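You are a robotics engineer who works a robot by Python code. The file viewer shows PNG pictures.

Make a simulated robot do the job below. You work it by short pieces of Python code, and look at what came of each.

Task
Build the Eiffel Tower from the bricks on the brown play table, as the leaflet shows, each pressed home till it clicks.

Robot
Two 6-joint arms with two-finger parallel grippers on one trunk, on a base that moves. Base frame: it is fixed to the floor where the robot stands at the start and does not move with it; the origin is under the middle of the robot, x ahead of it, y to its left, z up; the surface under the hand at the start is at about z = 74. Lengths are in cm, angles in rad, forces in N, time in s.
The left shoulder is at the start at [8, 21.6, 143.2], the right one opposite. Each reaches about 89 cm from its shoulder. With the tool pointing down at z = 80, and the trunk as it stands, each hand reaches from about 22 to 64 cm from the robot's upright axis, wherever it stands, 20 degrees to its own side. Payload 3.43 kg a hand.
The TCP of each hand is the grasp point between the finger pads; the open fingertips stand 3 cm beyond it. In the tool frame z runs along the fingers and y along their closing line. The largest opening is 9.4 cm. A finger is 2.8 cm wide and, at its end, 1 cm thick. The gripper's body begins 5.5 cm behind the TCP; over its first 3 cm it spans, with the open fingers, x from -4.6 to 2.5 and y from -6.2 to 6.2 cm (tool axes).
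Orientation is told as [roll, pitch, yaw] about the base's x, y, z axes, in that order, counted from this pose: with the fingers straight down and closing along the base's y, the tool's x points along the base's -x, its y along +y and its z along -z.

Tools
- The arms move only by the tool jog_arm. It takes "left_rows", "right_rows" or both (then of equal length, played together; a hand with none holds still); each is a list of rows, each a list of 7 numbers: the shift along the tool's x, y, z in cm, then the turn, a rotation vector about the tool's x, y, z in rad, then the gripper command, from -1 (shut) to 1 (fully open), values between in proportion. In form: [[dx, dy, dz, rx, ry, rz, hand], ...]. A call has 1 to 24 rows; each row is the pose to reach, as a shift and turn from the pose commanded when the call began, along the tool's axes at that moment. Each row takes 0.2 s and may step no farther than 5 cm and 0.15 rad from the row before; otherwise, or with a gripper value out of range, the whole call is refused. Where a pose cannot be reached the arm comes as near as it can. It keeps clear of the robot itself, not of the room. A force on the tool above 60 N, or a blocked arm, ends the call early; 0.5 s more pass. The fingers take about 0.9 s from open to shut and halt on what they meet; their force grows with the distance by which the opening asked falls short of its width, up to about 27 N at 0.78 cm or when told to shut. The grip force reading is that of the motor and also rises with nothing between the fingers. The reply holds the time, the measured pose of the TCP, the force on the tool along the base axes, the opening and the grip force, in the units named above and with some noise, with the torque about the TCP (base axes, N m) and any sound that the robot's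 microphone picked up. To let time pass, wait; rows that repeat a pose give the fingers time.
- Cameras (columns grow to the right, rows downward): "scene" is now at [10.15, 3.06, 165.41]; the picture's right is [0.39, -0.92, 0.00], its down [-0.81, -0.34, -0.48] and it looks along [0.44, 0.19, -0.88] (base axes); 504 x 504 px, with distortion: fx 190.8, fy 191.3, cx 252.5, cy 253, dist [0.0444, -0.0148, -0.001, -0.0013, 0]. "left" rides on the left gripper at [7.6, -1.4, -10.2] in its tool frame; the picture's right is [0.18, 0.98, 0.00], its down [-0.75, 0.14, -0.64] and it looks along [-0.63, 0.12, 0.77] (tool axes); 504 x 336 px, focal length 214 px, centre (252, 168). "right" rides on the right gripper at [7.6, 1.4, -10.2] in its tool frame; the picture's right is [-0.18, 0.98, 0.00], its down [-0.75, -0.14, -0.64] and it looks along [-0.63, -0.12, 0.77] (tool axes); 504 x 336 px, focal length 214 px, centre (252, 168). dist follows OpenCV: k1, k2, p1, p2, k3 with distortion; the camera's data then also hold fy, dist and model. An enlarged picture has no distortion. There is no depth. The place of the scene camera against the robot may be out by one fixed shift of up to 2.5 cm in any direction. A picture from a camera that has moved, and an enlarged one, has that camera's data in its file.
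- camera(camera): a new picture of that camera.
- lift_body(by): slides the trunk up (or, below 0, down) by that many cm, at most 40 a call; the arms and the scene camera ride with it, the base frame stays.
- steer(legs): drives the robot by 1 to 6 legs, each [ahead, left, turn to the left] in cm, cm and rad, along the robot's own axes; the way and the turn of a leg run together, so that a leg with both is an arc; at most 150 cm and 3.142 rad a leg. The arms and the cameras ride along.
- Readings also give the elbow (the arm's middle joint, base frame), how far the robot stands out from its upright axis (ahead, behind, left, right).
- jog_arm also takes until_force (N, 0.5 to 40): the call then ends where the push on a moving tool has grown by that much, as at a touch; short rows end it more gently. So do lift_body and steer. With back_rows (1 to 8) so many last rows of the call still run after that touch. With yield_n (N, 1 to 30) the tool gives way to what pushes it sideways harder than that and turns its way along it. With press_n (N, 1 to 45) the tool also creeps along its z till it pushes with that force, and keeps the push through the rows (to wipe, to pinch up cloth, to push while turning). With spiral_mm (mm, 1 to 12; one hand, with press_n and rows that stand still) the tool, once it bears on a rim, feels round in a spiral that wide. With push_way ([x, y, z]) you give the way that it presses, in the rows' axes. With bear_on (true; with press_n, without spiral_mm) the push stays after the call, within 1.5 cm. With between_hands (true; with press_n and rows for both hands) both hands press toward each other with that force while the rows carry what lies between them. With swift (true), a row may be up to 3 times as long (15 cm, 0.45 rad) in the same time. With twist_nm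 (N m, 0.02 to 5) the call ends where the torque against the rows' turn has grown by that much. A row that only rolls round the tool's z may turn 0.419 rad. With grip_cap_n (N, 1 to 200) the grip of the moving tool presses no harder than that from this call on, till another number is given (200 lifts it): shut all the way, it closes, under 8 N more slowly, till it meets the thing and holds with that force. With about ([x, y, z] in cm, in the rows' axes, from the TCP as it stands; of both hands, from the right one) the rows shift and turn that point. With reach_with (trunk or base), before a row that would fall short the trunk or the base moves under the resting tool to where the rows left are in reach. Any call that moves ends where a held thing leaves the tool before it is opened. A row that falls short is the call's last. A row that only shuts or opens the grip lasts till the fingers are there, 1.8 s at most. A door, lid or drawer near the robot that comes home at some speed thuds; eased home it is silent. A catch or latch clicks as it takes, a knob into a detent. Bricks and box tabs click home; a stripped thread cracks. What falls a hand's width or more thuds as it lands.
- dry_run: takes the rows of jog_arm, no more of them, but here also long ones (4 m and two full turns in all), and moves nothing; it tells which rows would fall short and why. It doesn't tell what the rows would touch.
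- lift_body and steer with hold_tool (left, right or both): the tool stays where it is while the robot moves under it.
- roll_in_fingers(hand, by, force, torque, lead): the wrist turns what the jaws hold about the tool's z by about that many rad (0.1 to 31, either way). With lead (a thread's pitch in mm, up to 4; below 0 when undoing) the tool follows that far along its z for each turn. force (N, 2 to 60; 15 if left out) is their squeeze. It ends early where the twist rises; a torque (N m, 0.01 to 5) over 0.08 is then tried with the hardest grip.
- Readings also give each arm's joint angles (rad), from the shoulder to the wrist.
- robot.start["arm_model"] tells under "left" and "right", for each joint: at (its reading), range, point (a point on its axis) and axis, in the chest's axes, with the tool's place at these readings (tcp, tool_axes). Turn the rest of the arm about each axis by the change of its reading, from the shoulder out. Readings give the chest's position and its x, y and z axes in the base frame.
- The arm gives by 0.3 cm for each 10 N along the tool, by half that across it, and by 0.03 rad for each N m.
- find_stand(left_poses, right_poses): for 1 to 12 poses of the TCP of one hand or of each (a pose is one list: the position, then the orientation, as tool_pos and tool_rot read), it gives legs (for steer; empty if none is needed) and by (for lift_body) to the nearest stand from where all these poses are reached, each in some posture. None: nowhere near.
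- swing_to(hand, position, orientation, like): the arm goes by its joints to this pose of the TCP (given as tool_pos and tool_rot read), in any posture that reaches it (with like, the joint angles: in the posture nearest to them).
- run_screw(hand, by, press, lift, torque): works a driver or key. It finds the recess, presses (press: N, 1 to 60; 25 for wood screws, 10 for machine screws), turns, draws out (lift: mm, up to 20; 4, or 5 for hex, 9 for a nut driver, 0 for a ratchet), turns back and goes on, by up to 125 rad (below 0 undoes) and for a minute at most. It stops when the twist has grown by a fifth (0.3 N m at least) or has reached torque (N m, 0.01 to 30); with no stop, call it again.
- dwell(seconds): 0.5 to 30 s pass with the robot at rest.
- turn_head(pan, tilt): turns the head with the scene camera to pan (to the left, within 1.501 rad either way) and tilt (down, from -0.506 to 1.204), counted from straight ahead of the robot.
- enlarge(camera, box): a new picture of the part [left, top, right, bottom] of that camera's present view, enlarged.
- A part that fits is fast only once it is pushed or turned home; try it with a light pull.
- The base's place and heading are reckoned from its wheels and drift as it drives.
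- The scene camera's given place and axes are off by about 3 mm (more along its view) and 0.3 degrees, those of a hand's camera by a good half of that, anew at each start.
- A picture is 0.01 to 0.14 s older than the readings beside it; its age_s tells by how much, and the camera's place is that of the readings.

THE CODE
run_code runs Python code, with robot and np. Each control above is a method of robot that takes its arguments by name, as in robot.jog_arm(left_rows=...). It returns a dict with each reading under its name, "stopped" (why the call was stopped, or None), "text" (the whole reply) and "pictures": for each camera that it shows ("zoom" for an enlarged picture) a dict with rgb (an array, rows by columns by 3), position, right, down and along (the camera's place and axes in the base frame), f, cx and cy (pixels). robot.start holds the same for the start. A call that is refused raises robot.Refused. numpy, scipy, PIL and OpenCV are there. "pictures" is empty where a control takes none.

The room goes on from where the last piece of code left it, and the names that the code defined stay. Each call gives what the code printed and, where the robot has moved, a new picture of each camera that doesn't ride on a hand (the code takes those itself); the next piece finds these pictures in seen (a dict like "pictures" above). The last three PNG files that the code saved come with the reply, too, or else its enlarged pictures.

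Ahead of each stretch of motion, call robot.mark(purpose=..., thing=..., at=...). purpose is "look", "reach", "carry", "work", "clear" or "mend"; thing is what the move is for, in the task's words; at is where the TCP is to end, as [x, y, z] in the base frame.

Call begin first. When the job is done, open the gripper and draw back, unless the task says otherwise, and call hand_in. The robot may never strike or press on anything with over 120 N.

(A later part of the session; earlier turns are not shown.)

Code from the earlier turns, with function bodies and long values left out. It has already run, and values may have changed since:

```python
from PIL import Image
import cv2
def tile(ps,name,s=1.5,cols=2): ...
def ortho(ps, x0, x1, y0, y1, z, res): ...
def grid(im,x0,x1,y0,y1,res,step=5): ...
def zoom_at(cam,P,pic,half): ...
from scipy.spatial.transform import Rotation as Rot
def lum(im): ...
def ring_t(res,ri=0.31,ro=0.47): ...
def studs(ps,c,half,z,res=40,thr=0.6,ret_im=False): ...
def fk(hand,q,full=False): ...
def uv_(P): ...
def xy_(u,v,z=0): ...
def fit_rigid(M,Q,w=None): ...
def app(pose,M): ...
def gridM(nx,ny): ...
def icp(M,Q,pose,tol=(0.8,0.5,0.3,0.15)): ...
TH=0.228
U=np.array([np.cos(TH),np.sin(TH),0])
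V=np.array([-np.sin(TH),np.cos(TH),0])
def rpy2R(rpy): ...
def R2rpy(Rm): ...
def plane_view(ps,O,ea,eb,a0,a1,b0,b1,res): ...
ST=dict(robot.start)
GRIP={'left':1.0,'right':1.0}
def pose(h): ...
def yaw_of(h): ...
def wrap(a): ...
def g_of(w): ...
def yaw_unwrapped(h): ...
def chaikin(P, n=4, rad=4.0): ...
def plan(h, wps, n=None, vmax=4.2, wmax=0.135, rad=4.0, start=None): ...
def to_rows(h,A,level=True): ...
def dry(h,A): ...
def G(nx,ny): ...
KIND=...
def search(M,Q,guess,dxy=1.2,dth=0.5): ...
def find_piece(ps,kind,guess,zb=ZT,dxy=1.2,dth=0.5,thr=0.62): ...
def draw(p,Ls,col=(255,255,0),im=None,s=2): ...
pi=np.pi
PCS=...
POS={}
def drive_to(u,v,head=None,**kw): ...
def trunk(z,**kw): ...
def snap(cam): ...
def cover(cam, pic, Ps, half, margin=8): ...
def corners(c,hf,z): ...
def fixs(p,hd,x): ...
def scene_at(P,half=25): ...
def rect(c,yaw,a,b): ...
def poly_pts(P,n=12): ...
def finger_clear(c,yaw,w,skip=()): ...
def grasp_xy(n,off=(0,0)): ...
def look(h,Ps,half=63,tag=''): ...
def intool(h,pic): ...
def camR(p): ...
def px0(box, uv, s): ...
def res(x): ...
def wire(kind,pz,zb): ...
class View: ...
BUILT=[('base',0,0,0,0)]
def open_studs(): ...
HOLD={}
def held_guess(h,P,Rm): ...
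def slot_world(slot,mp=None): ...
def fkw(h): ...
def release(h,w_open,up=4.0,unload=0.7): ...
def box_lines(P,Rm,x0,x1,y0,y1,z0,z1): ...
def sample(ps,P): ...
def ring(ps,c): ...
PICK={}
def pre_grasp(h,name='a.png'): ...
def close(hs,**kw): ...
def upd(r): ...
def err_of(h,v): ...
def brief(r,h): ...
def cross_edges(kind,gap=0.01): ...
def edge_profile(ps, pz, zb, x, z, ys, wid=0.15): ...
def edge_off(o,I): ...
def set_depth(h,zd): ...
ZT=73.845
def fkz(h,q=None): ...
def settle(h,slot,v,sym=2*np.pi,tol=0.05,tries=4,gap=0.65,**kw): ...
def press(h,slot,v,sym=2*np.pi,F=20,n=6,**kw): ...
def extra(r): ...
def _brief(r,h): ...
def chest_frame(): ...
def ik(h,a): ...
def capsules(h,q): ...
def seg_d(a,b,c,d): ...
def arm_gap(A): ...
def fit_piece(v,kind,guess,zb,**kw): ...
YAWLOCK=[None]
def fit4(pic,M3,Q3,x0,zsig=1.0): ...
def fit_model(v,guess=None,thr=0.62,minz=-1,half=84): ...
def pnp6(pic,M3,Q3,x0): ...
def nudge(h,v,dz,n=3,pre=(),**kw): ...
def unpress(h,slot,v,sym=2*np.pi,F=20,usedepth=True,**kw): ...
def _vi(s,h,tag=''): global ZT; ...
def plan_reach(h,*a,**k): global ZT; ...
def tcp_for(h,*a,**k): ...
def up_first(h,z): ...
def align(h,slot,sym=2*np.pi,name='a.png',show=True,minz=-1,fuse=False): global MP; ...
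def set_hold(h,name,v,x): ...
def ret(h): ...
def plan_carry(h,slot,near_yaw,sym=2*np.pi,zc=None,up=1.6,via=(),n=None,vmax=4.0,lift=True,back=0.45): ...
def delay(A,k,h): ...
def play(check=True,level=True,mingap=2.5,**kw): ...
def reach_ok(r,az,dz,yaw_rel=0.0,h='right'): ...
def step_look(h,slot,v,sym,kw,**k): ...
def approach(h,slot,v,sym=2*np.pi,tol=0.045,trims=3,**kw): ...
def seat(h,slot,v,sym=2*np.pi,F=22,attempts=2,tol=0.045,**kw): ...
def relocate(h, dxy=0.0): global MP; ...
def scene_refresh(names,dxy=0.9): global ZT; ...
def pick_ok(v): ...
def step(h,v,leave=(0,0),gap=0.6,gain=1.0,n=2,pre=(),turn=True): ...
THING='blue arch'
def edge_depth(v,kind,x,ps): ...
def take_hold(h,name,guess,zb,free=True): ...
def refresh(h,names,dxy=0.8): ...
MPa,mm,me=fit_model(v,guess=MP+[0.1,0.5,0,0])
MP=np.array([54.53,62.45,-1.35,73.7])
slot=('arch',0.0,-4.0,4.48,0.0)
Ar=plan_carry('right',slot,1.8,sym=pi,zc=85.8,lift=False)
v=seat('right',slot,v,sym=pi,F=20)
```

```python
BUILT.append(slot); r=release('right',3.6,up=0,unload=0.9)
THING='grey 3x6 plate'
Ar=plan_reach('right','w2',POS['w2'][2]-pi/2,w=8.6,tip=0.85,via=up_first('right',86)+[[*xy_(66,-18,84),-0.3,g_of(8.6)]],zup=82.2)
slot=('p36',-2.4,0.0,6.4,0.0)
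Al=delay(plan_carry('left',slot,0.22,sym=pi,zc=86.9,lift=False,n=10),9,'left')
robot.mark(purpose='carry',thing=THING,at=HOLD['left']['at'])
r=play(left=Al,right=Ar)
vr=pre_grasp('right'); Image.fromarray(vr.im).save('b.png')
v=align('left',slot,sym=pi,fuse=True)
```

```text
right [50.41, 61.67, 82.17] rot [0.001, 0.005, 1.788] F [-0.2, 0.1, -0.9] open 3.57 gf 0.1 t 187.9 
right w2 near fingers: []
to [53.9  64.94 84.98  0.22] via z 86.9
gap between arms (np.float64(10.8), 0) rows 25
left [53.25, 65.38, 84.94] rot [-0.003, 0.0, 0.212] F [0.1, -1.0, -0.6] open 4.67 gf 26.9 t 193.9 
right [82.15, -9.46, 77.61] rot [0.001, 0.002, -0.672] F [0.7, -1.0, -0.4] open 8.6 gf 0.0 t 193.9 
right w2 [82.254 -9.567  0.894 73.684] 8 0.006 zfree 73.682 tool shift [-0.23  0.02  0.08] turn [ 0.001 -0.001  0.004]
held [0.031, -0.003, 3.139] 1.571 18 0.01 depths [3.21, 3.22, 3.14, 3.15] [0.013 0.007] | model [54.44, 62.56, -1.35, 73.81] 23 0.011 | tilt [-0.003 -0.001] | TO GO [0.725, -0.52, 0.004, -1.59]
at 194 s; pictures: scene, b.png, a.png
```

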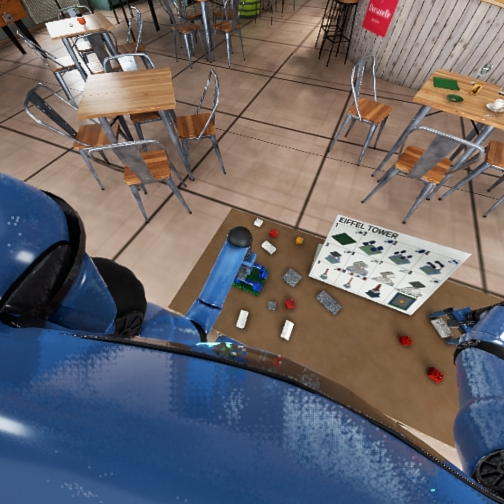

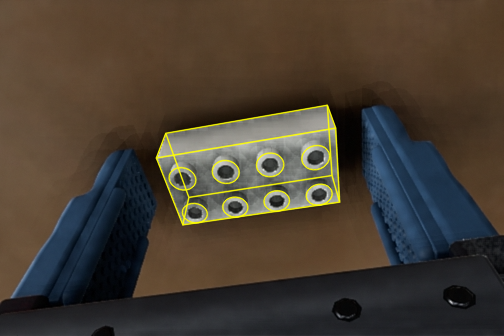

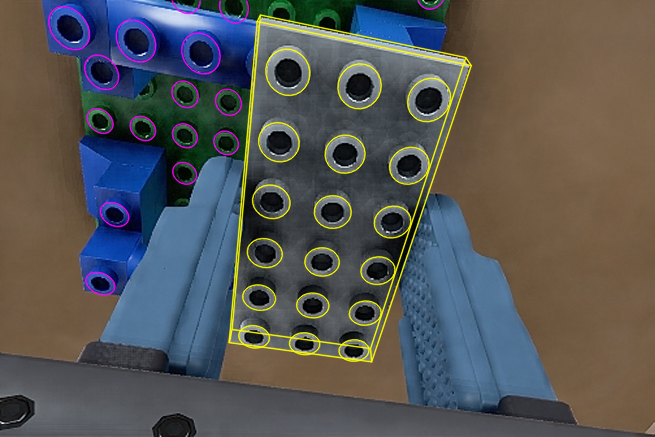

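```python
v=seat('left',slot,v,sym=pi,F=25)
```

```text
held [0.029, -0.004, 3.14] 1.57 18 0.007 depths [3.21, 3.22, 3.14, 3.15] [0.014 0.003] | model [54.43, 62.47, -1.35, 73.87] 21 0.013 | tilt [-0.001  0.   ] | TO GO [0.236, -0.18, 0.003, -1.032]
held [0.031, -0.003, 3.14] 1.571 18 0.009 depths [3.21, 3.22, 3.14, 3.15] [0.016 0.006] | model [54.47, 62.48, -1.35, 73.88] 20 0.013 | tilt [-0.003 -0.   ] | TO GO [0.005, 0.061, 0.004, -0.555]
held [0.029, -0.002, 3.141] 1.571 18 0.008 depths [3.21, 3.22, 3.15, 3.15] [0.014 0.01 ] | model [54.46, 62.48, -1.35, 73.88] 21 0.012 | tilt [-0.003 -0.   ] | TO GO [-0.015, 0.059, 0.004, -0.557]
held [0.029, -0.003, 3.141] 1.571 18 0.008 depths [3.19, 3.22, 3.14, 3.15] [0.013 0.01 ] | model [54.46, 62.48, -1.35, 73.89] 20 0.012 | tilt [-0.003 -0.   ] | TO GO [-0.015, 0.057, 0.004, -0.562]
held [0.028, -0.003, 3.141] 1.571 18 0.008 depths [3.18, 3.22, 3.14, 3.14] [0.013 0.011] | model [54.46, 62.48, -1.35, 73.88] 20 0.012 | tilt [-0.003 -0.   ] | TO GO [-0.013, 0.057, 0.004, -0.562]
left [53.92, 64.81, 83.36] rot [0.002, -0.005, 0.214] F [-3.8, 0.5, 24.7] open 4.67 gf 27.0 t 198.2 
   >> heard: click
held [0.03, -0.005, 3.14] 1.57 18 0.008 depths [3.18, 3.22, 3.13, 3.13] [0.011 0.018] | model [54.42, 62.49, -1.36, 73.78] 21 0.015 | tilt [ 0.001 -0.004] | TO GO [0.011, 0.007, -0.0, -0.018]
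CLICK
at 198 s; pictures: scene, a.png
```

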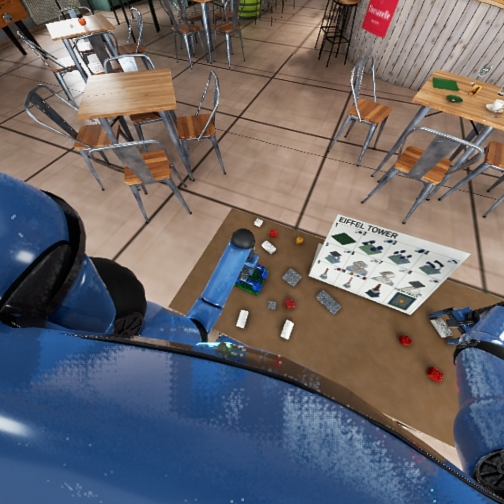

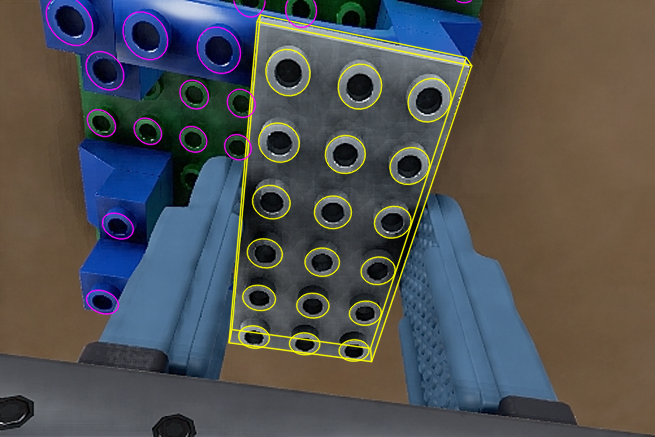

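```python
BUILT.append(slot); r=release('left',6.4,up=0,unload=1.1)
robot.mark(purpose='reach',thing='white 2x4 brick',at=PICK['right']['at'])
PICK['right']['v'].sh*=0.5
r=close(['right']); H=HOLD['right']
Al=plan_reach('left','p2',POS['p2'][2],off=(0.5,0),w=9.4,tip=0.82,hover=0.9,via=up_first('left',86.8)+[[*xy_(68,36,86),0.0,g_of(9.4)]],zup=81.5)
Ar=plan('right',up_first('right',82.5)+[[*xy_(66,-22,86),-0.3,-1]],rad=2.5,n=len(Al))
robot.mark(purpose='reach',thing=THING,at=PICK['left']['at'])
r=play(left=Al,right=Ar)
vl=pre_grasp('left'); Image.fromarray(cv2.resize(vl.im,None,fx=1.5,fy=1.5)).save('a.png')
```

```text
left [53.95, 64.73, 83.45] rot [0.002, -0.005, 0.214] F [0.5, 0.7, 0.8] open 6.38 gf 0.1 t 199.3 
right [82.25, -9.28, 77.65] rot [0.002, -0.003, -0.671] F [-1.1, -0.7, 2.4] open 6.26 gf 26.8 t 201.4 
   fit [82.279 -9.473  0.897 73.681] 8 0.01 zfree 73.674
hold right w2 [-0.142 -0.021  3.95 ] 1.571
left p2 near fingers: []
gap between arms (np.float64(17.2), 10) rows 13
left [65.88, 29.06, 78.54] rot [-0.003, 0.002, -0.213] F [0.5, -0.8, -0.2] open 9.38 gf 0.1 t 204.3 
right [69.31, -6.68, 85.75] rot [-0.001, -0.002, -0.298] F [-1.1, -0.3, -0.3] open 6.26 gf 27.1 t 204.3 
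left p2 [65.404 29.484 -0.217 73.807] 18 0.006 zfree 73.806 tool shift [-0.01  0.29  0.94] turn [-0.003 -0.001  0.005]
at 204 s; pictures: scene, g.png, a.png
```

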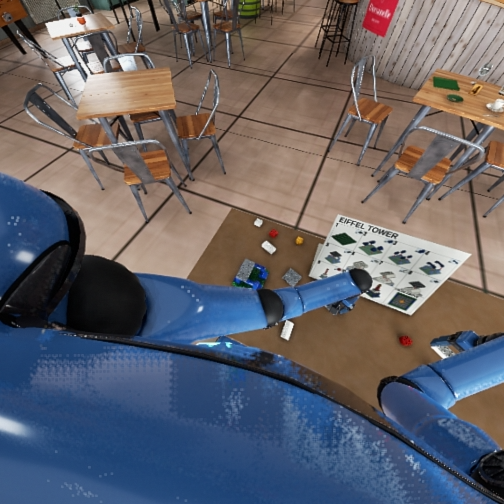

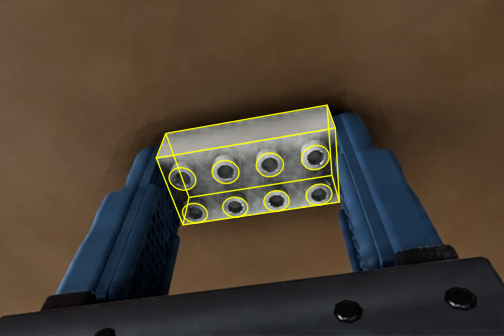

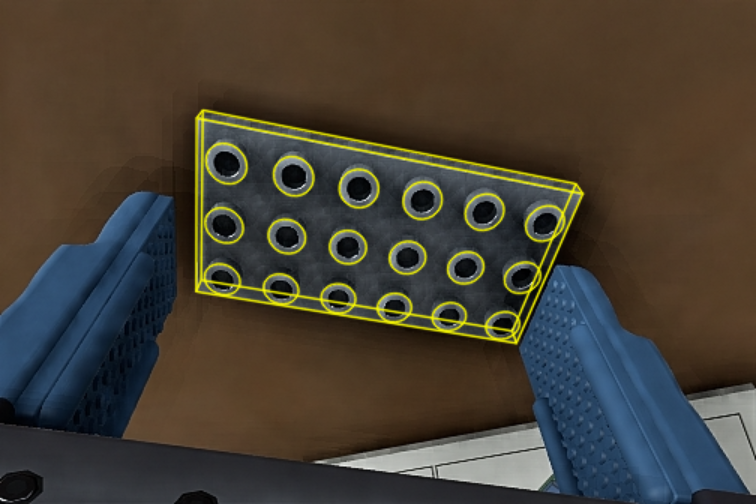

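```python
def move_tool(h,sh,rv=(0,0,0),n=2,**kw):
    rows=[[float(a) for a in [*(np.array(sh)*i/n),*(np.array(rv)*i/n),GRIP[h]]] for i in range(1,n+1)]; rows.append(rows[-1])
    r=upd(robot.jog_arm(**{h+'_rows':rows},**kw)); brief(r,h); extra(r); return r
move_tool('left',vl.sh-[0,0,0.55],vl.rv)
vl=pre_grasp('left')
if abs(vl.sh[1])<0.14:
    move_tool('left',vl.sh*[0,0.8,1],n=3,until_force=4)
    vl=pre_grasp('left'); print('depth',vl.P[2]-vl.x[3])
Image.fromarray(cv2.resize(vl.im,None,fx=2,fy=2,interpolation=cv2.INTER_CUBIC)).save('a.png')
```

```text
left [65.97, 29.39, 78.37] rot [-0.006, 0.002, -0.222] F [0.6, 0.7, -0.3] open 9.38 gf 0.1 t 205.0 
left p2 [65.412 29.473 -0.217 73.883] 18 0.006 zfree 73.884 tool shift [ 0.07 -0.06  0.68] turn [-0.006 -0.002 -0.005]
left [65.87, 29.51, 77.73] rot [-0.004, 0.002, -0.222] F [0.1, 1.0, 0.9] open 9.38 gf 0.2 t 206.1 
left p2 [65.269 29.542 -0.218 73.863] 18 0.007 zfree 73.863 tool shift [ 0.11 -0.09 -0.02] turn [-0.004 -0.002 -0.004]
depth 3.804185227511354
at 206 s; pictures: scene, a.png
```

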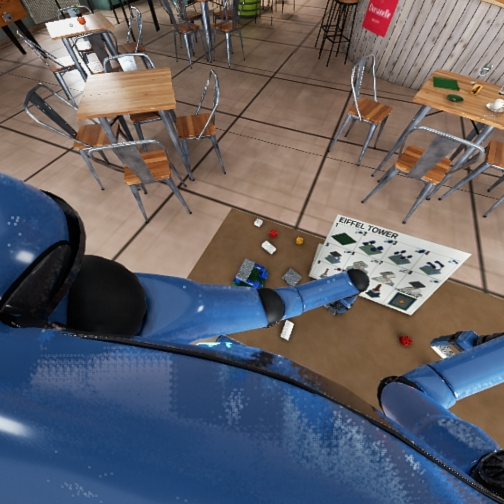

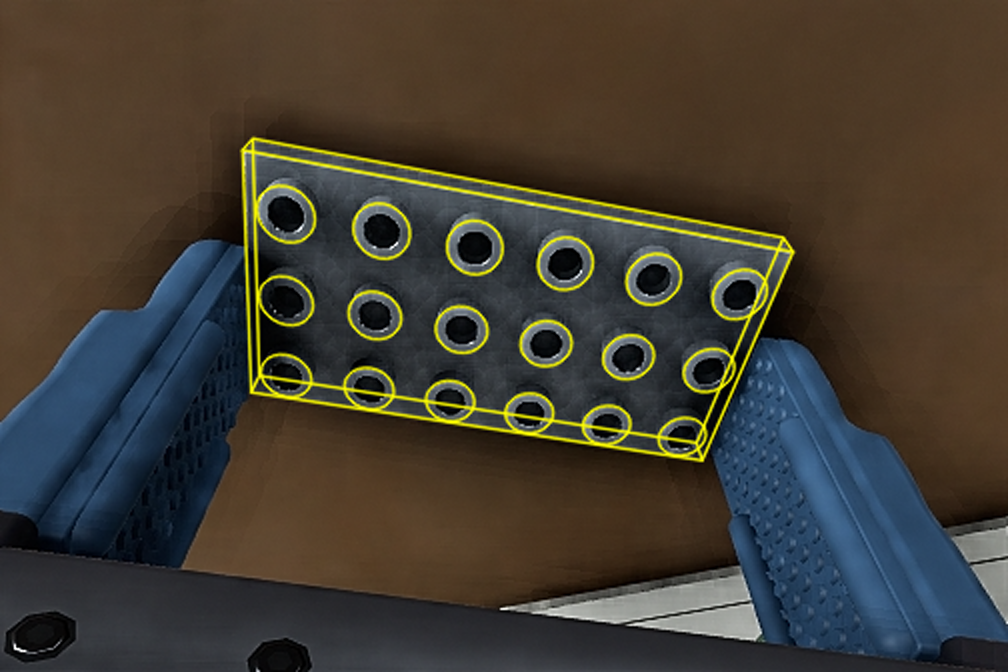

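```python
r=upd(robot.jog_arm(left_rows=[[0,0,0,0,0,0,-1]],grip_cap_n=15)); GRIP['left']=-1; brief(r,'left'); extra(r)
v=take_hold('left','p2',POS['p2'],73.86); HOLD['left']['nolock']=True; HOLD['left']['dyaw']=wrap(fit_piece(v,'p36',POS['p2'],73.86,zsig=.3)[0][2]-v.rpy[2]); print(HOLD['left']['dyaw'])
def held6(h):
    v=View(h); g,zb=held_guess(h,v.P,v.R); k=HOLD[h]['kind']; x,m,e=fit_piece(v,k,g,zb,zsig=0.5,dxy=0.5,dth=0.1); x6,sd,rs=pnp6(v.pic,*v.piece,x)
    print('in hand',(v.R.T@(x6[[0,1,3]]-v.P)).round(3),'dyaw',round(wrap(x6[2]-v.rpy[2]),3),'tilt to tool',(v.R.T@([x6[4],x6[5],0]-Rot.from_matrix(v.R@rpy2R([0,0,v.rpy[2]]).T).as_rotvec())).round(3),m,'foot z',x6[3].round(2)); return v,x
held6('left')
if 8.5<ST['left_opening']<9.15:
    robot.mark(purpose='carry',thing=THING,at=[55,60,84])
    move_tool('left',[0,0,-1.5],n=3); v,x=held6('left')
    z=v.zoom([112,30,392,217]); Image.fromarray(draw(z,wire('p36',x[:3],x[3]),s=1.5)).save('a.png')
```

```text
left [65.89, 29.4, 77.68] rot [-0.004, 0.002, -0.222] F [-0.4, -0.6, 0.1] open 8.89 gf 12.7 t 207.0 
   fit [65.291 29.521 -0.222 73.819] 18 0.008
hold left p2 [ 0.645 -0.007  3.753] -0.0
[ 6.130e-01 -1.000e-03  3.812e+00]
-0.0005074326021197173
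in hand [6.010e-01 1.000e-03 3.822e+00] dyaw 0.001 tilt to tool [-0.007 -0.008  0.   ] 18 foot z 73.81
left [66.05, 29.52, 79.02] rot [-0.004, 0.002, -0.222] F [-0.2, -0.3, 0.7] open 8.88 gf 12.6 t 207.8 
in hand [ 6.040e-01 -1.000e-03  3.818e+00] dyaw 0.0 tilt to tool [-0.005 -0.008  0.   ] 18 foot z 75.18
at 208 s; pictures: scene, a.png
```

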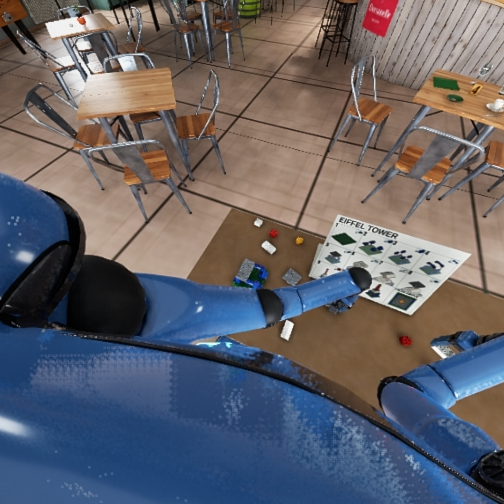

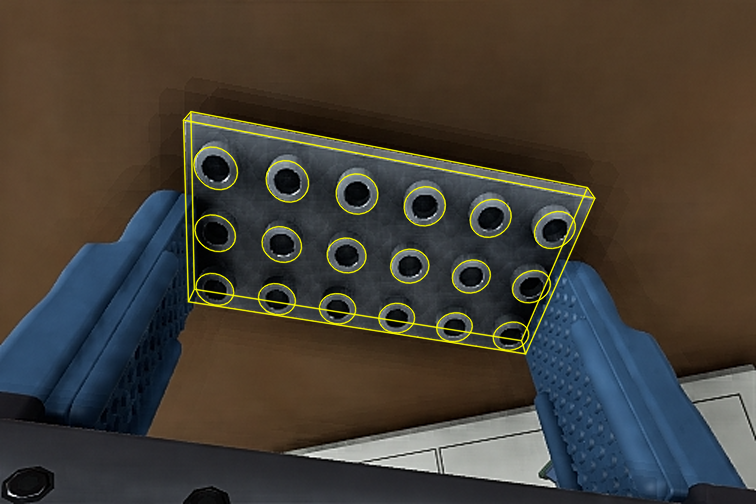

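```python
SIDE=[None]
def ret(h):
    C,Rz,hd=chest_frame(); sh=C+Rz@np.array([7.97,21.56*(1 if h=='left' else -1),0]); P=slot_world(slot)[:2]; er=(P-sh[:2])/np.linalg.norm(P-sh[:2])
    s=SIDE[0] or (1,1 if h=='right' else -1); return er*s[0]+np.array([-er[1],er[0]])*s[1]
SIDE[0]=(1,1)
slot=('p36',2.4,0.0,6.4,0.0)
Al=plan_carry('left',slot,-1.35,sym=pi,zc=87.2,vmax=3,via=[[*xy_(68.5,30,87),-0.9,-1]])
robot.mark(purpose='carry',thing=THING,at=HOLD['left']['at'])
r=play(left=Al)
v=align('left',slot,sym=pi,fuse=True)
```

```text
to [55.06 59.54 85.66 -1.36] via z 87.2
gap between arms (np.float64(17.6), 0) rows 15
left [54.59, 59.03, 85.9] rot [0.0, 0.001, -1.358] F [0.5, 0.1, 0.0] open 8.88 gf 12.9 t 211.2 
held [0.602, -0.007, 3.811] -0.003 18 0.008 depths [3.74, 3.78, 3.81, 3.77] [-0.004  0.011] | model [54.4, 62.53, -1.36, 73.86] 19 0.012 | tilt [ 0.001 -0.   ] | TO GO [0.441, 0.537, 0.001, -1.859]
at 211 s; pictures: scene, a.png
```

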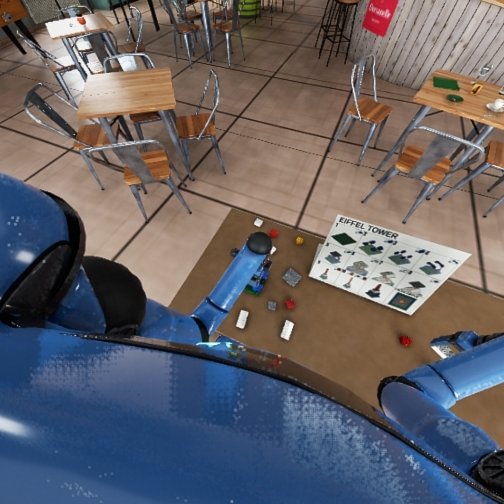

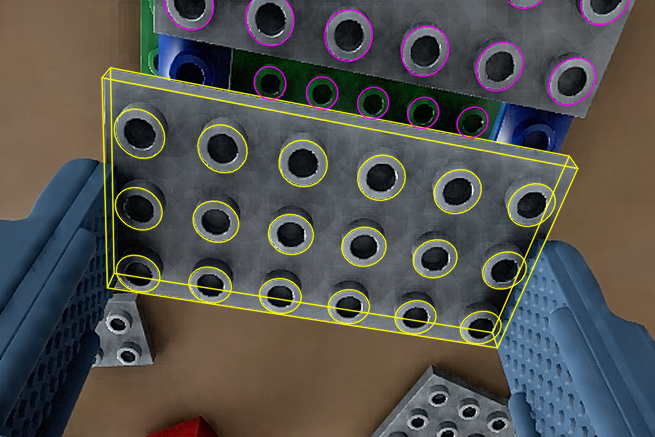

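```python
def approach(h,slot,v,sym=2*np.pi,tol=0.05,trims=3,**kw):
    a=ret(h)
    if v.d[3]<-1.25: v=step_look(h,slot,v,sym,kw,leave=a*0.2,gap=1.05,n=2 if v.d[3]>-2.5 else 4)
    v=step_look(h,slot,v,sym,kw,gap=0.62,turn=False); gain=0.75
    for i in range(trims):
        if err_of(h,v)<tol+0.008*i: break
        d0=v.d.copy(); v=step_look(h,slot,v,sym,kw,gap=None if abs(v.d[3]+0.62)<0.12 else 0.62,gain=gain,n=1,turn=False)
        gain=1.1 if np.hypot(*(d0-v.d)[:2])<0.02 else 0.7
    return v
v=align('left',slot,sym=pi,fuse=True,minz=5,show=False)
v=seat('left',slot,v,sym=pi,F=25,attempts=1,minz=5)
```

```text
held [0.602, -0.007, 3.81] -0.003 18 0.008 depths [3.76, 3.78, 3.8, 3.77] [-0.004  0.01 ] | model [54.41, 62.53, -1.36, 73.84] 14 0.003 | tilt [ 0.001 -0.   ] | TO GO [0.446, 0.539, 0.001, -1.877]
held [0.602, -0.006, 3.81] -0.002 18 0.008 depths [3.77, 3.78, 3.8, 3.78] [-0.004  0.008] | model [54.41, 62.43, -1.36, 73.85] 15 0.004 | tilt [-0.  0.] | TO GO [0.216, 0.163, 0.001, -0.993]
held [0.602, -0.006, 3.809] -0.003 18 0.009 depths [3.78, 3.78, 3.8, 4.09] [0.111 0.008] | model [54.39, 62.41, -1.36, 73.81] 15 0.003 | tilt [-0. -0.] | TO GO [0.042, 0.023, 0.0, -0.562]
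held [0.603, -0.006, 3.808] -0.003 18 0.009 depths [3.79, 3.78, 3.81, 4.07] [0.109 0.011] | model [54.35, 62.41, -1.36, 73.83] 15 0.004 | tilt [ 0.001 -0.   ] | TO GO [-0.012, 0.027, 0.001, -0.551]
left [55.1, 59.46, 84.12] rot [0.002, 0.003, -1.357] F [-3.0, 0.3, 26.0] open 8.89 gf 13.3 t 214.9 
   >> heard: click
held [0.585, -0.006, 3.805] -0.003 18 0.008 depths [3.79, 3.78, 3.78, 3.66] [-0.054  0.001] | model [54.42, 62.46, -1.36, 73.85] 15 0.003 | tilt [0.002 0.002] | TO GO [-0.014, 0.028, 0.0, 0.03]
CLICK
at 215 s; pictures: scene, a.png
```

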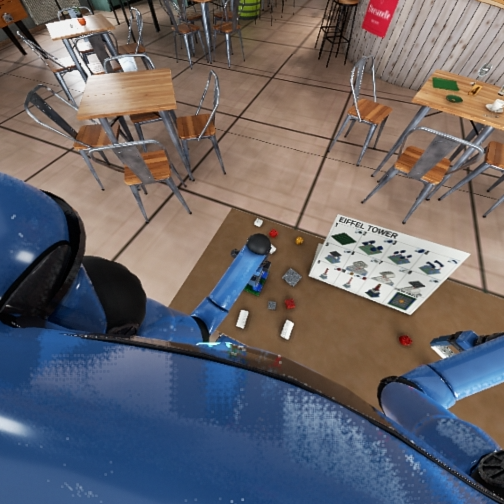

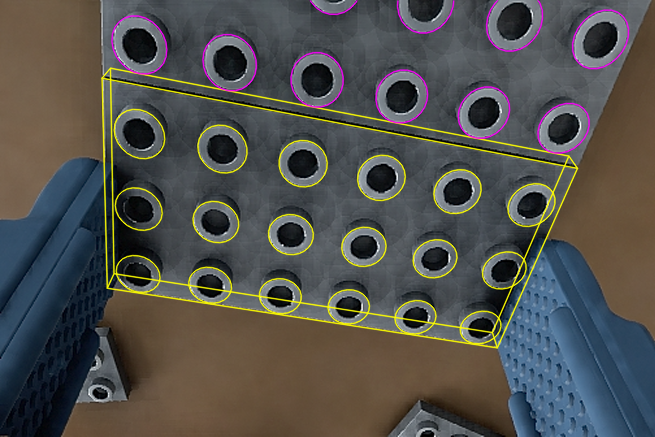

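```python
BUILT.append(slot); SIDE[0]=None
HOLD['right']['fixed']=True; set_depth('right',3.955)
r=release('left',9.4,up=0,unload=1.1)
r=trunk(141); print(ST['trunk travel left (down, up)'])
THING='white 2x4 brick'
Al=plan_reach('left','w1',POS['w1'][2]-pi/2,w=8.6,tip=0.8,via=[[*xy_(80,46,88.5),-0.35,g_of(8.6)]],zup=82.2)
robot.mark(purpose='reach',thing=THING,at=PICK['left']['at'])
r=play(left=Al,grip_cap_n=200)
vl=pre_grasp('left'); Image.fromarray(vl.im).save('a.png')
```

```text
left [55.08, 59.41, 84.12] rot [0.002, 0.003, -1.357] F [0.2, 0.3, 0.0] open 9.4 gf 0.2 t 216.0 
chest [19.57, 36.53, 141.0] None [54.96, 59.44, 90.18] [69.35, -6.68, 91.76]
[-74.2, 9.8]
left w1 near fingers: []
gap between arms (np.float64(31.0), 10) rows 13
left [72.27, 64.8, 77.59] rot [-0.001, -0.001, -0.148] F [0.3, 0.3, 0.2] open 8.69 gf 0.0 t 220.4 
left w1 [72.156 64.902  1.424 73.828] 8 0.005 zfree 73.827 tool shift [0.11 0.13 0.02] turn [-0.     0.002  0.   ]
at 220 s; pictures: scene, a.png
```

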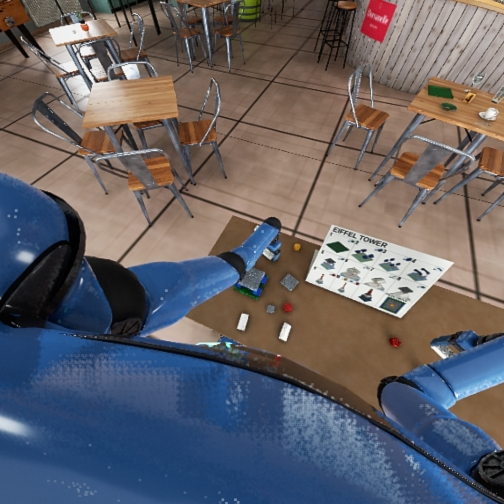

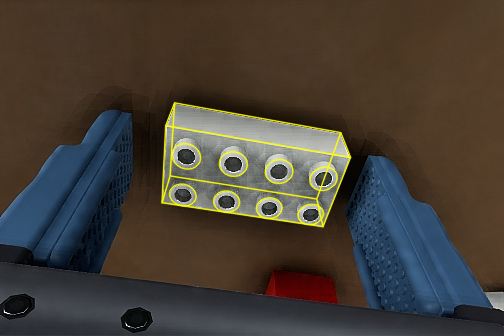

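```python
def fix_depth(h):
    # depth from the stud pattern seen before and after closing
    v=View(h); H=HOLD[h]; g,zb=held_guess(h,v.P,v.R); x,m,e=fit_piece(v,H['kind'],g,zb,zsig=0.3,dxy=0.4,dth=0.1)
    print('depth by studs',round(v.P[2]-x[3],3),'was',H['p'][2].round(3)); H['p']=v.R.T@(x[[0,1,3]]-v.P); H['fixed']=True
r=close(['left']); fix_depth('left'); print('pre-grasp depth',vl.P[2]-vl.zfree)
slot=('b24',0.0,1.6,7.04,0.0)
P,_=pose('left')
Al=plan_carry('left',slot,0.22,sym=pi,zc=88.3,via=[[P[0]-2,P[1]-0.4,87.8,-0.05,-1]],vmax=3.5)
robot.mark(purpose='carry',thing=THING,at=HOLD['left']['at'])
r=play(left=Al)
v=align('left',slot,sym=pi,fuse=True,minz=5)
if np.hypot(*v.d[:2])<1.3: v=seat('left',slot,v,sym=pi,F=28,minz=5)
```

```text
left [72.26, 64.75, 77.63] rot [-0.001, -0.001, -0.148] F [0.2, 0.0, 1.3] open 6.21 gf 26.8 t 221.6 
   fit [72.09  64.727  1.425 73.793] 8 0.006 zfree 73.784
hold left w1 [ 0.138 -0.     3.921] 1.571
depth by studs 3.908 was 3.921
pre-grasp depth 3.8232645619948045
to [56.13 62.83 86.39  0.21] via z 88.3
gap between arms (np.float64(31.0), 0) rows 10
left [55.52, 63.08, 86.49] rot [0.001, -0.002, 0.212] F [0.6, 0.6, -0.6] open 6.21 gf 27.3 t 224.0 
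held [0.144, -0.007, 3.907] 1.571 8 0.007 depths [3.96, 3.85, 3.9, 3.88] [0.008 0.016] | model [54.48, 62.43, -1.36, 73.79] 19 0.007 | tilt [ 0.002 -0.002] | TO GO [0.667, -0.335, -0.002, -1.673]
held [0.15, -0.009, 3.907] 1.571 8 0.007 depths [3.95, 3.85, 3.9, 3.89] [0.011 0.018] | model [54.52, 62.48, -1.36, 73.75] 19 0.003 | tilt [ 0.003 -0.003] | TO GO [0.192, -0.109, -0.0, -1.052]
held [0.146, -0.008, 3.907] 1.571 8 0.006 depths [3.95, 3.85, 3.91, 3.89] [0.01  0.017] | model [54.42, 62.46, -1.36, 73.88] 18 0.002 | tilt [ 0.002 -0.002] | TO GO [0.027, -0.007, -0.0, -0.573]
left [56.08, 62.77, 84.74] rot [0.006, -0.009, 0.211] F [-3.9, 2.2, 26.7] open 6.27 gf 27.0 t 226.8 
   >> heard: click
held [0.147, -0.009, 3.906] 1.57 8 0.009 depths [3.95, 3.85, 3.88, 3.88] [0.01  0.018] | model [54.45, 62.42, -1.36, 73.85] 18 0.003 | tilt [ 0.006 -0.008] | TO GO [-0.028, -0.002, 0.001, 0.036]
CLICK
at 227 s; pictures: scene, g.png, a.png
```

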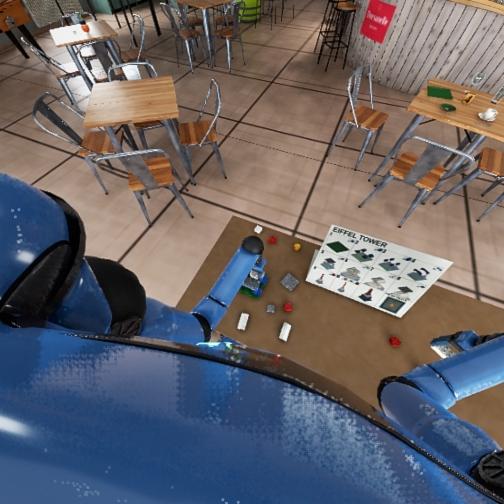

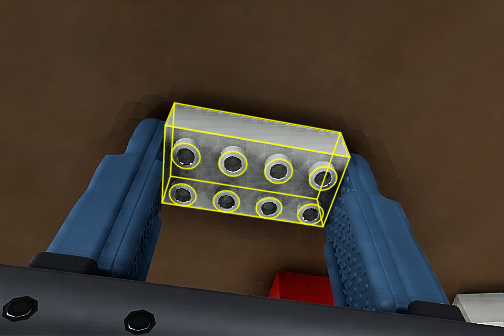

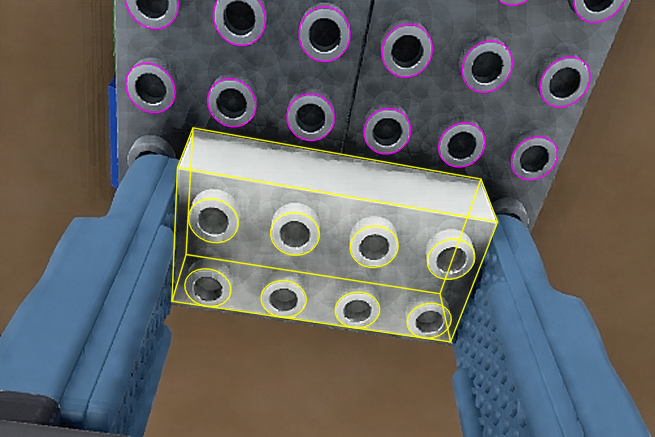

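```python
BUILT.append(slot); r=release('left',7.8,up=0,unload=1.2)
THING='white slope brick'
Al=plan_reach('left','ws2',POS['ws2'][2],off=(-0.2,0),w=8.6,tip=0.8,via=up_first('left',88.6)+[[*xy_(53,45.5,87.5),1.5,g_of(8.6)]],zup=83)
robot.mark(purpose='reach',thing=THING,at=PICK['left']['at'])
r=play(left=Al)
vl=pre_grasp('left'); Image.fromarray(vl.im).save('a.png')
```

```text
left [56.15, 62.86, 84.87] rot [0.0, 0.0, 0.214] F [1.0, -0.3, -0.2] open 7.85 gf 0.0 t 227.9 
left ws2 near fingers: []
gap between arms (np.float64(29.6), 12) rows 17
left [38.07, 54.15, 77.52] rot [-0.001, -0.001, 1.923] F [-0.5, 0.0, -0.2] open 8.68 gf 0.0 t 231.7 
left ws2 [37.934 54.432  1.926 73.816] 4 0.003 zfree 73.81 tool shift [-0.11  0.04 -0.07] turn [ 0.     0.003 -0.003]
at 232 s; pictures: scene, a.png
```

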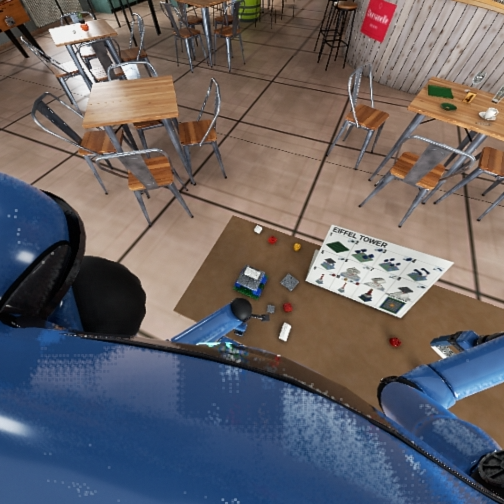

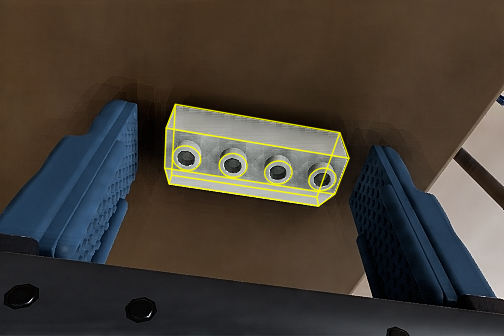

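```python
r=close(['left']); fix_depth('left'); print('pre-grasp depth',vl.P[2]-vl.zfree)
AV=[None]; _ret=ret
def ret(h): return AV[0] if AV[0] is not None else _ret(h)
AV[0]=(U*1.0+V*0.6)[:2]
THING='white 2x4 brick'; slot=('b24',0.0,-1.6,7.04,0.0)
P,_=pose('left')
Al=plan('left',[[P[0],P[1],87,1.92,-1],[*xy_(61,55,90.5),1.8,-1],[*xy_(64,76,90.5),1.5,-1]],rad=4,vmax=4)
Ar=delay(plan_carry('right',slot,0.22,sym=pi,zc=89.5,lift=False,back=0.7),1,'right')
robot.mark(purpose='carry',thing=THING,at=HOLD['right']['at'])
r=play(left=Al,right=Ar)
v=align('right',slot,sym=pi,fuse=True,minz=5)
```

```text
left [38.08, 54.14, 77.49] rot [-0.001, -0.001, 1.923] F [0.4, 0.4, 0.9] open 6.26 gf 26.6 t 233.0 
   fit [37.952 54.46   1.924 73.821] 4 0.002 zfree 73.828
hold left ws2 [-0.32   0.01   3.675] 0.0
depth by studs 3.687 was 3.675
pre-grasp depth 3.7348199740211925
to [52.74 62.07 86.3   0.21] via z 89.5
gap between arms (np.float64(9.9), 20) rows 22
left [45.12, 88.37, 90.57] rot [0.002, -0.002, 1.503] F [0.5, 0.0, 0.0] open 6.26 gf 27.2 t 237.9 
right [52.52, 61.42, 86.41] rot [0.0, 0.0, 0.212] F [-0.2, 1.0, -0.2] open 6.26 gf 26.7 t 237.9 
held [-0.157, -0.024, 3.956] 1.569 8 0.012 depths [3.94, 3.97, 4.01, 3.95] [0.002 0.004] | model [54.4, 62.49, -1.36, 73.8] 17 0.011 | tilt [0.001 0.   ] | TO GO [0.245, 0.725, 0.002, -1.635]
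at 238 s; pictures: scene, g.png, a.png
```

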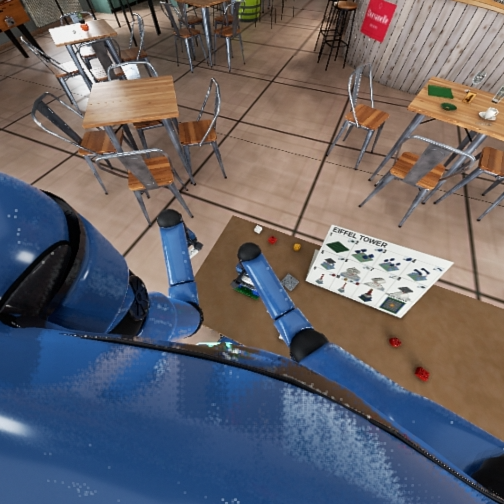

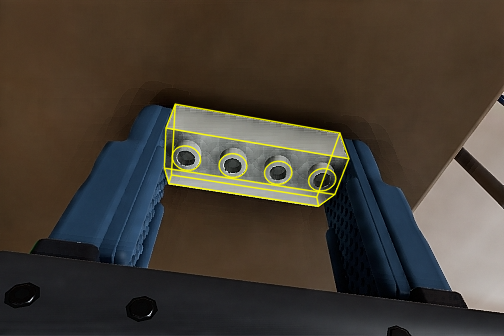

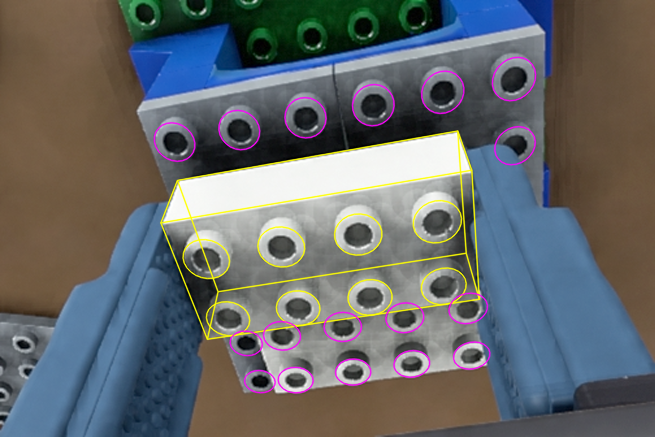

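```python
v=seat('right',slot,v,sym=pi,F=28,minz=5)
```

```text
held [-0.16, -0.017, 3.958] 1.57 8 0.012 depths [3.94, 3.97, 4.01, 3.95] [-0.002  0.002] | model [54.37, 62.54, -1.36, 73.68] 16 0.009 | tilt [-0.002  0.001] | TO GO [0.343, 0.061, 0.0, -1.05]
held [-0.163, -0.018, 3.96] 1.57 8 0.012 depths [3.94, 3.97, 4.02, 3.95] [-0.001  0.003] | model [54.41, 62.44, -1.36, 73.76] 16 0.009 | tilt [-0.     0.002] | TO GO [-0.008, -0.125, 0.001, -0.603]
held [-0.164, -0.021, 3.961] 1.569 8 0.011 depths [3.94, 3.97, 4.02, 3.95] [-0.001  0.004] | model [54.39, 62.42, -1.36, 73.75] 16 0.01 | tilt [-0.     0.002] | TO GO [-0.019, -0.092, 0.001, -0.605]
held [-0.165, -0.021, 3.962] 1.569 8 0.012 depths [3.94, 3.97, 4.01, 3.95] [-0.001  0.003] | model [54.38, 62.43, -1.36, 73.74] 16 0.009 | tilt [-0.     0.002] | TO GO [-0.003, 0.057, 0.001, -0.552]
right [52.67, 62.1, 84.71] rot [-0.002, -0.001, 0.212] F [-1.0, -7.6, 28.0] open 6.26 gf 26.8 t 241.7 
   >> heard: click
held [-0.162, -0.021, 3.963] 1.57 8 0.01 depths [3.94, 3.97, 4.0, 3.96] [0.004 0.005] | model [54.37, 62.43, -1.36, 73.72] 16 0.012 | tilt [-0.001 -0.002] | TO GO [-0.013, -0.007, -0.002, 0.016]
CLICK
at 242 s; pictures: scene, a.png
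```

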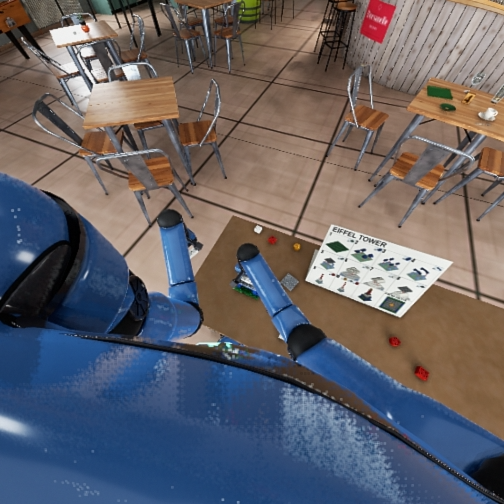

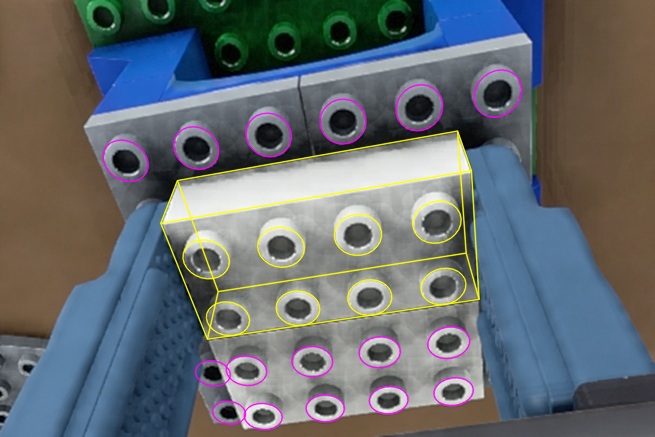

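```python
BUILT.append(slot); AV[0]=None; r=release('right',7.8,up=0,unload=1.25)
THING='white slope brick'
Ar=plan_reach('right','ws1',POS['ws1'][2]+pi,off=(-0.2,0),w=8.6,tip=0.85,via=up_first('right',88.4)+[[*xy_(55,30,87),1.4,g_of(8.6)]],zup=82.5)
slot=('slope4',-1.6,0.0,8.96,pi)
Al=delay(plan_carry('left',slot,1.8,zc=90.3,lift=False,n=10),8,'left')
robot.mark(purpose='carry',thing=THING,at=HOLD['left']['at'])
r=play(left=Al,right=Ar)
vr=pre_grasp('right'); Image.fromarray(vr.im).save('b.png')
v=align('left',slot,fuse=True,minz=5)
```

```text
right [52.63, 62.02, 84.78] rot [-0.002, -0.001, 0.212] F [-0.5, -0.2, 0.7] open 7.85 gf 0.1 t 242.8 
right ws1 near fingers: [('r1', 2.32)]
to [54.12 63.68 88.09  1.78] via z 90.3
gap between arms (np.float64(10.6), 2) rows 18
left [53.7, 63.8, 88.29] rot [-0.001, 0.001, 1.784] F [1.2, -0.5, -1.0] open 6.26 gf 26.7 t 246.8 
right [45.36, 37.82, 77.34] rot [0.006, -0.001, 1.773] F [-0.3, 0.4, -0.1] open 8.54 gf 0.0 t 246.8 
right ws1 [45.437 37.776 -1.371 73.653] 4 0.002 zfree 73.643 tool shift [-0.11 -0.   -0.09] turn [0.005 0.002 0.001]
held [-0.343, 0.005, 3.688] -0.001 4 0.003 depths [3.66, 3.67, 3.7, 3.45] [-0.005  0.058] | model [54.4, 62.53, -1.36, 73.88] 20 0.007 | tilt [0.    0.001] | TO GO [0.455, -0.108, -0.001, -1.681]
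at 247 s; pictures: scene, b.png, a.png
```

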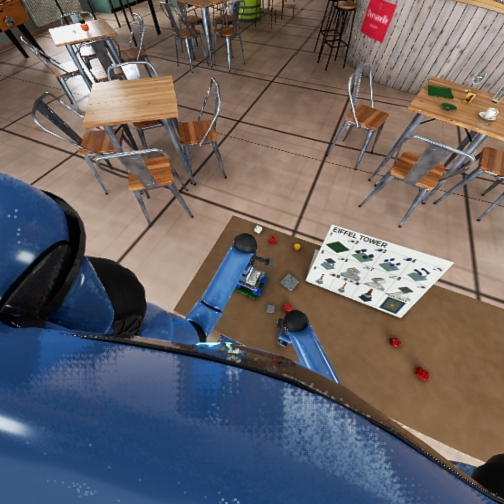

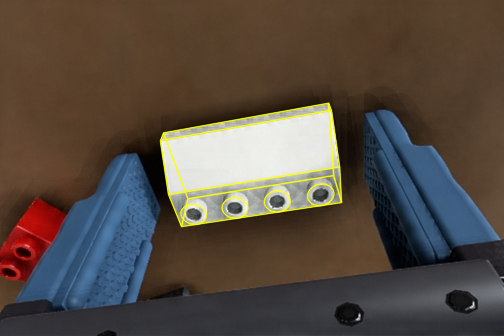

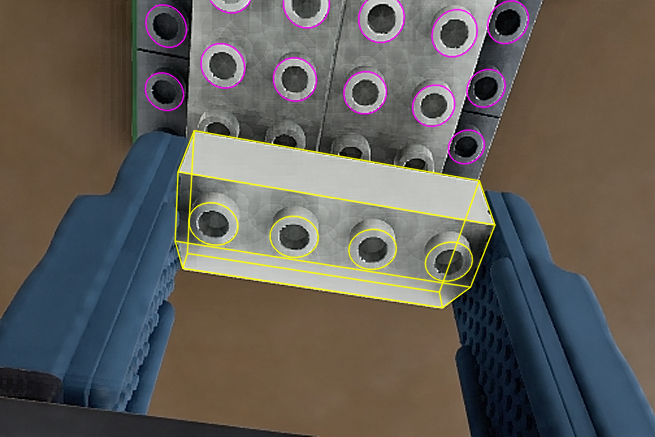

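```python
v=seat('left',slot,v,F=28,minz=5)
if v.click:
    BUILT.append(slot); r=release('left',7.8,up=0,unload=1.2)
    robot.mark(purpose='reach',thing=THING,at=PICK['right']['at'])
    r=close(['right']); fix_depth('right'); print('pre-grasp depth',vr.P[2]-vr.zfree)
```

```text
held [-0.34, 0.002, 3.688] -0.001 4 0.002 depths [3.65, 3.67, 3.68, 3.45] [-0.002  0.061] | model [54.25, 62.59, -1.36, 73.93] 20 0.007 | tilt [0.001 0.001] | TO GO [0.26, -0.146, -0.001, -1.015]
held [-0.334, 0.002, 3.688] -0.0 4 0.003 depths [3.63, 3.67, 3.67, 3.45] [0.003 0.067] | model [54.28, 62.52, -1.36, 73.86] 20 0.009 | tilt [ 0.001 -0.001] | TO GO [-0.026, -0.079, -0.001, -0.561]
held [-0.338, 0.003, 3.687] -0.001 4 0.003 depths [3.62, 3.67, 3.68, 3.45] [-0.001  0.063] | model [54.41, 62.52, -1.36, 73.85] 20 0.009 | tilt [ 0.001 -0.001] | TO GO [-0.01, 0.066, -0.0, -0.565]
held [-0.337, 0.003, 3.687] -0.0 4 0.002 depths [3.61, 3.67, 3.69, 3.45] [0.001 0.064] | model [54.37, 62.51, -1.36, 73.93] 20 0.009 | tilt [ 0.001 -0.   ] | TO GO [0.051, 0.026, -0.0, -0.549]
left [54.11, 63.65, 86.46] rot [-0.003, -0.004, 1.781] F [-3.7, 1.4, 28.2] open 6.26 gf 27.2 t 251.1 
   >> heard: click
held [-0.323, 0.006, 3.687] 0.0 4 0.002 depths [3.61, 3.67, 3.68, 3.43] [0.011 0.08 ] | model [54.34, 62.48, -1.36, 73.86] 19 0.01 | tilt [-0.002 -0.005] | TO GO [-0.005, -0.007, 0.0, 0.026]
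CLICK
left [54.06, 63.61, 86.44] rot [0.006, 0.0, 1.783] F [0.6, 0.2, 0.0] open 7.81 gf 0.0 t 252.2 
right [45.39, 37.74, 77.39] rot [0.004, -0.002, 1.771] F [-0.3, 0.6, 0.5] open 6.3 gf 27.7 t 253.6 
   fit [45.464 37.773 -1.374 73.631] 4 0.009 zfree 73.616
hold right ws1 [ 0.108 -0.005  3.745] 3.142
depth by studs 3.842 was 3.745
pre-grasp depth 3.7664568009386983
at 254 s; pictures: scene, a.png, g.png
```

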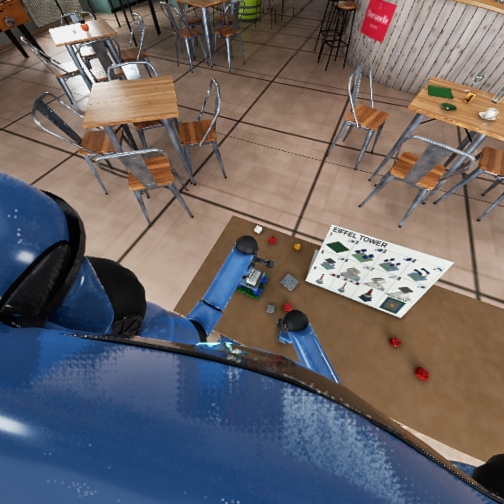

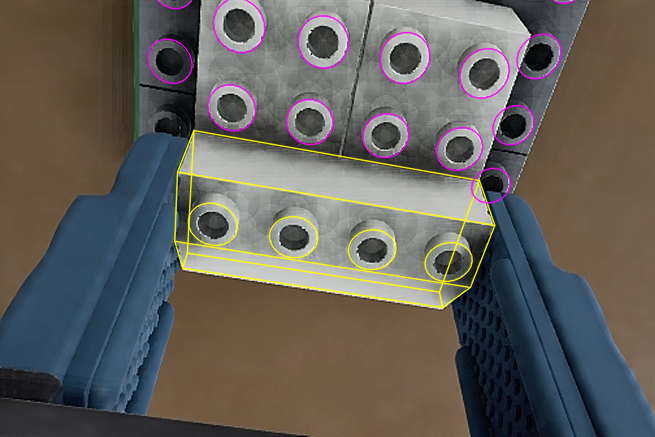

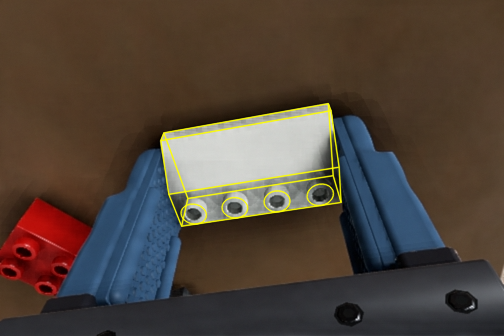

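```python
set_depth('right',3.77)
AV[0]=(V*1.1+U*0.1)[:2]; slot=('slope4',1.6,0.0,8.96,0.0)
Al=plan('left',up_first('left',91)+[[*xy_(66,76,91.5),1.3,GRIP['left']]],rad=2.5,vmax=4)
P,_=pose('right')
Ar=plan_carry('right',slot,1.8,zc=91,back=0.7,via=[[*xy_(57,32,89.5),1.78,-1]],n=15)
robot.mark(purpose='carry',thing=THING,at=HOLD['right']['at'])
r=play(left=Al,right=Ar)
v=align('right',slot,fuse=True,minz=5)
```

```text
to [54.65 61.01 88.03  1.78] via z 91
gap between arms (np.float64(13.8), 0) rows 15
left [47.14, 89.12, 91.48] rot [-0.004, 0.001, 1.302] F [0.3, 0.3, 0.3] open 7.81 gf 0.0 t 257.1 
right [54.83, 60.43, 88.17] rot [-0.002, -0.004, 1.78] F [-0.2, -0.5, -0.9] open 6.29 gf 27.0 t 257.1 
held [0.095, 0.004, 3.77] -3.14 4 0.007 depths [3.75, 3.74, 3.79, 3.77] [-0.002 -0.002] | model [54.66, 62.71, -1.36, 73.71] 11 0.011 | tilt [-0.003 -0.004] | TO GO [0.153, 0.802, -0.004, -1.691]
at 257 s; pictures: scene, a.png
```

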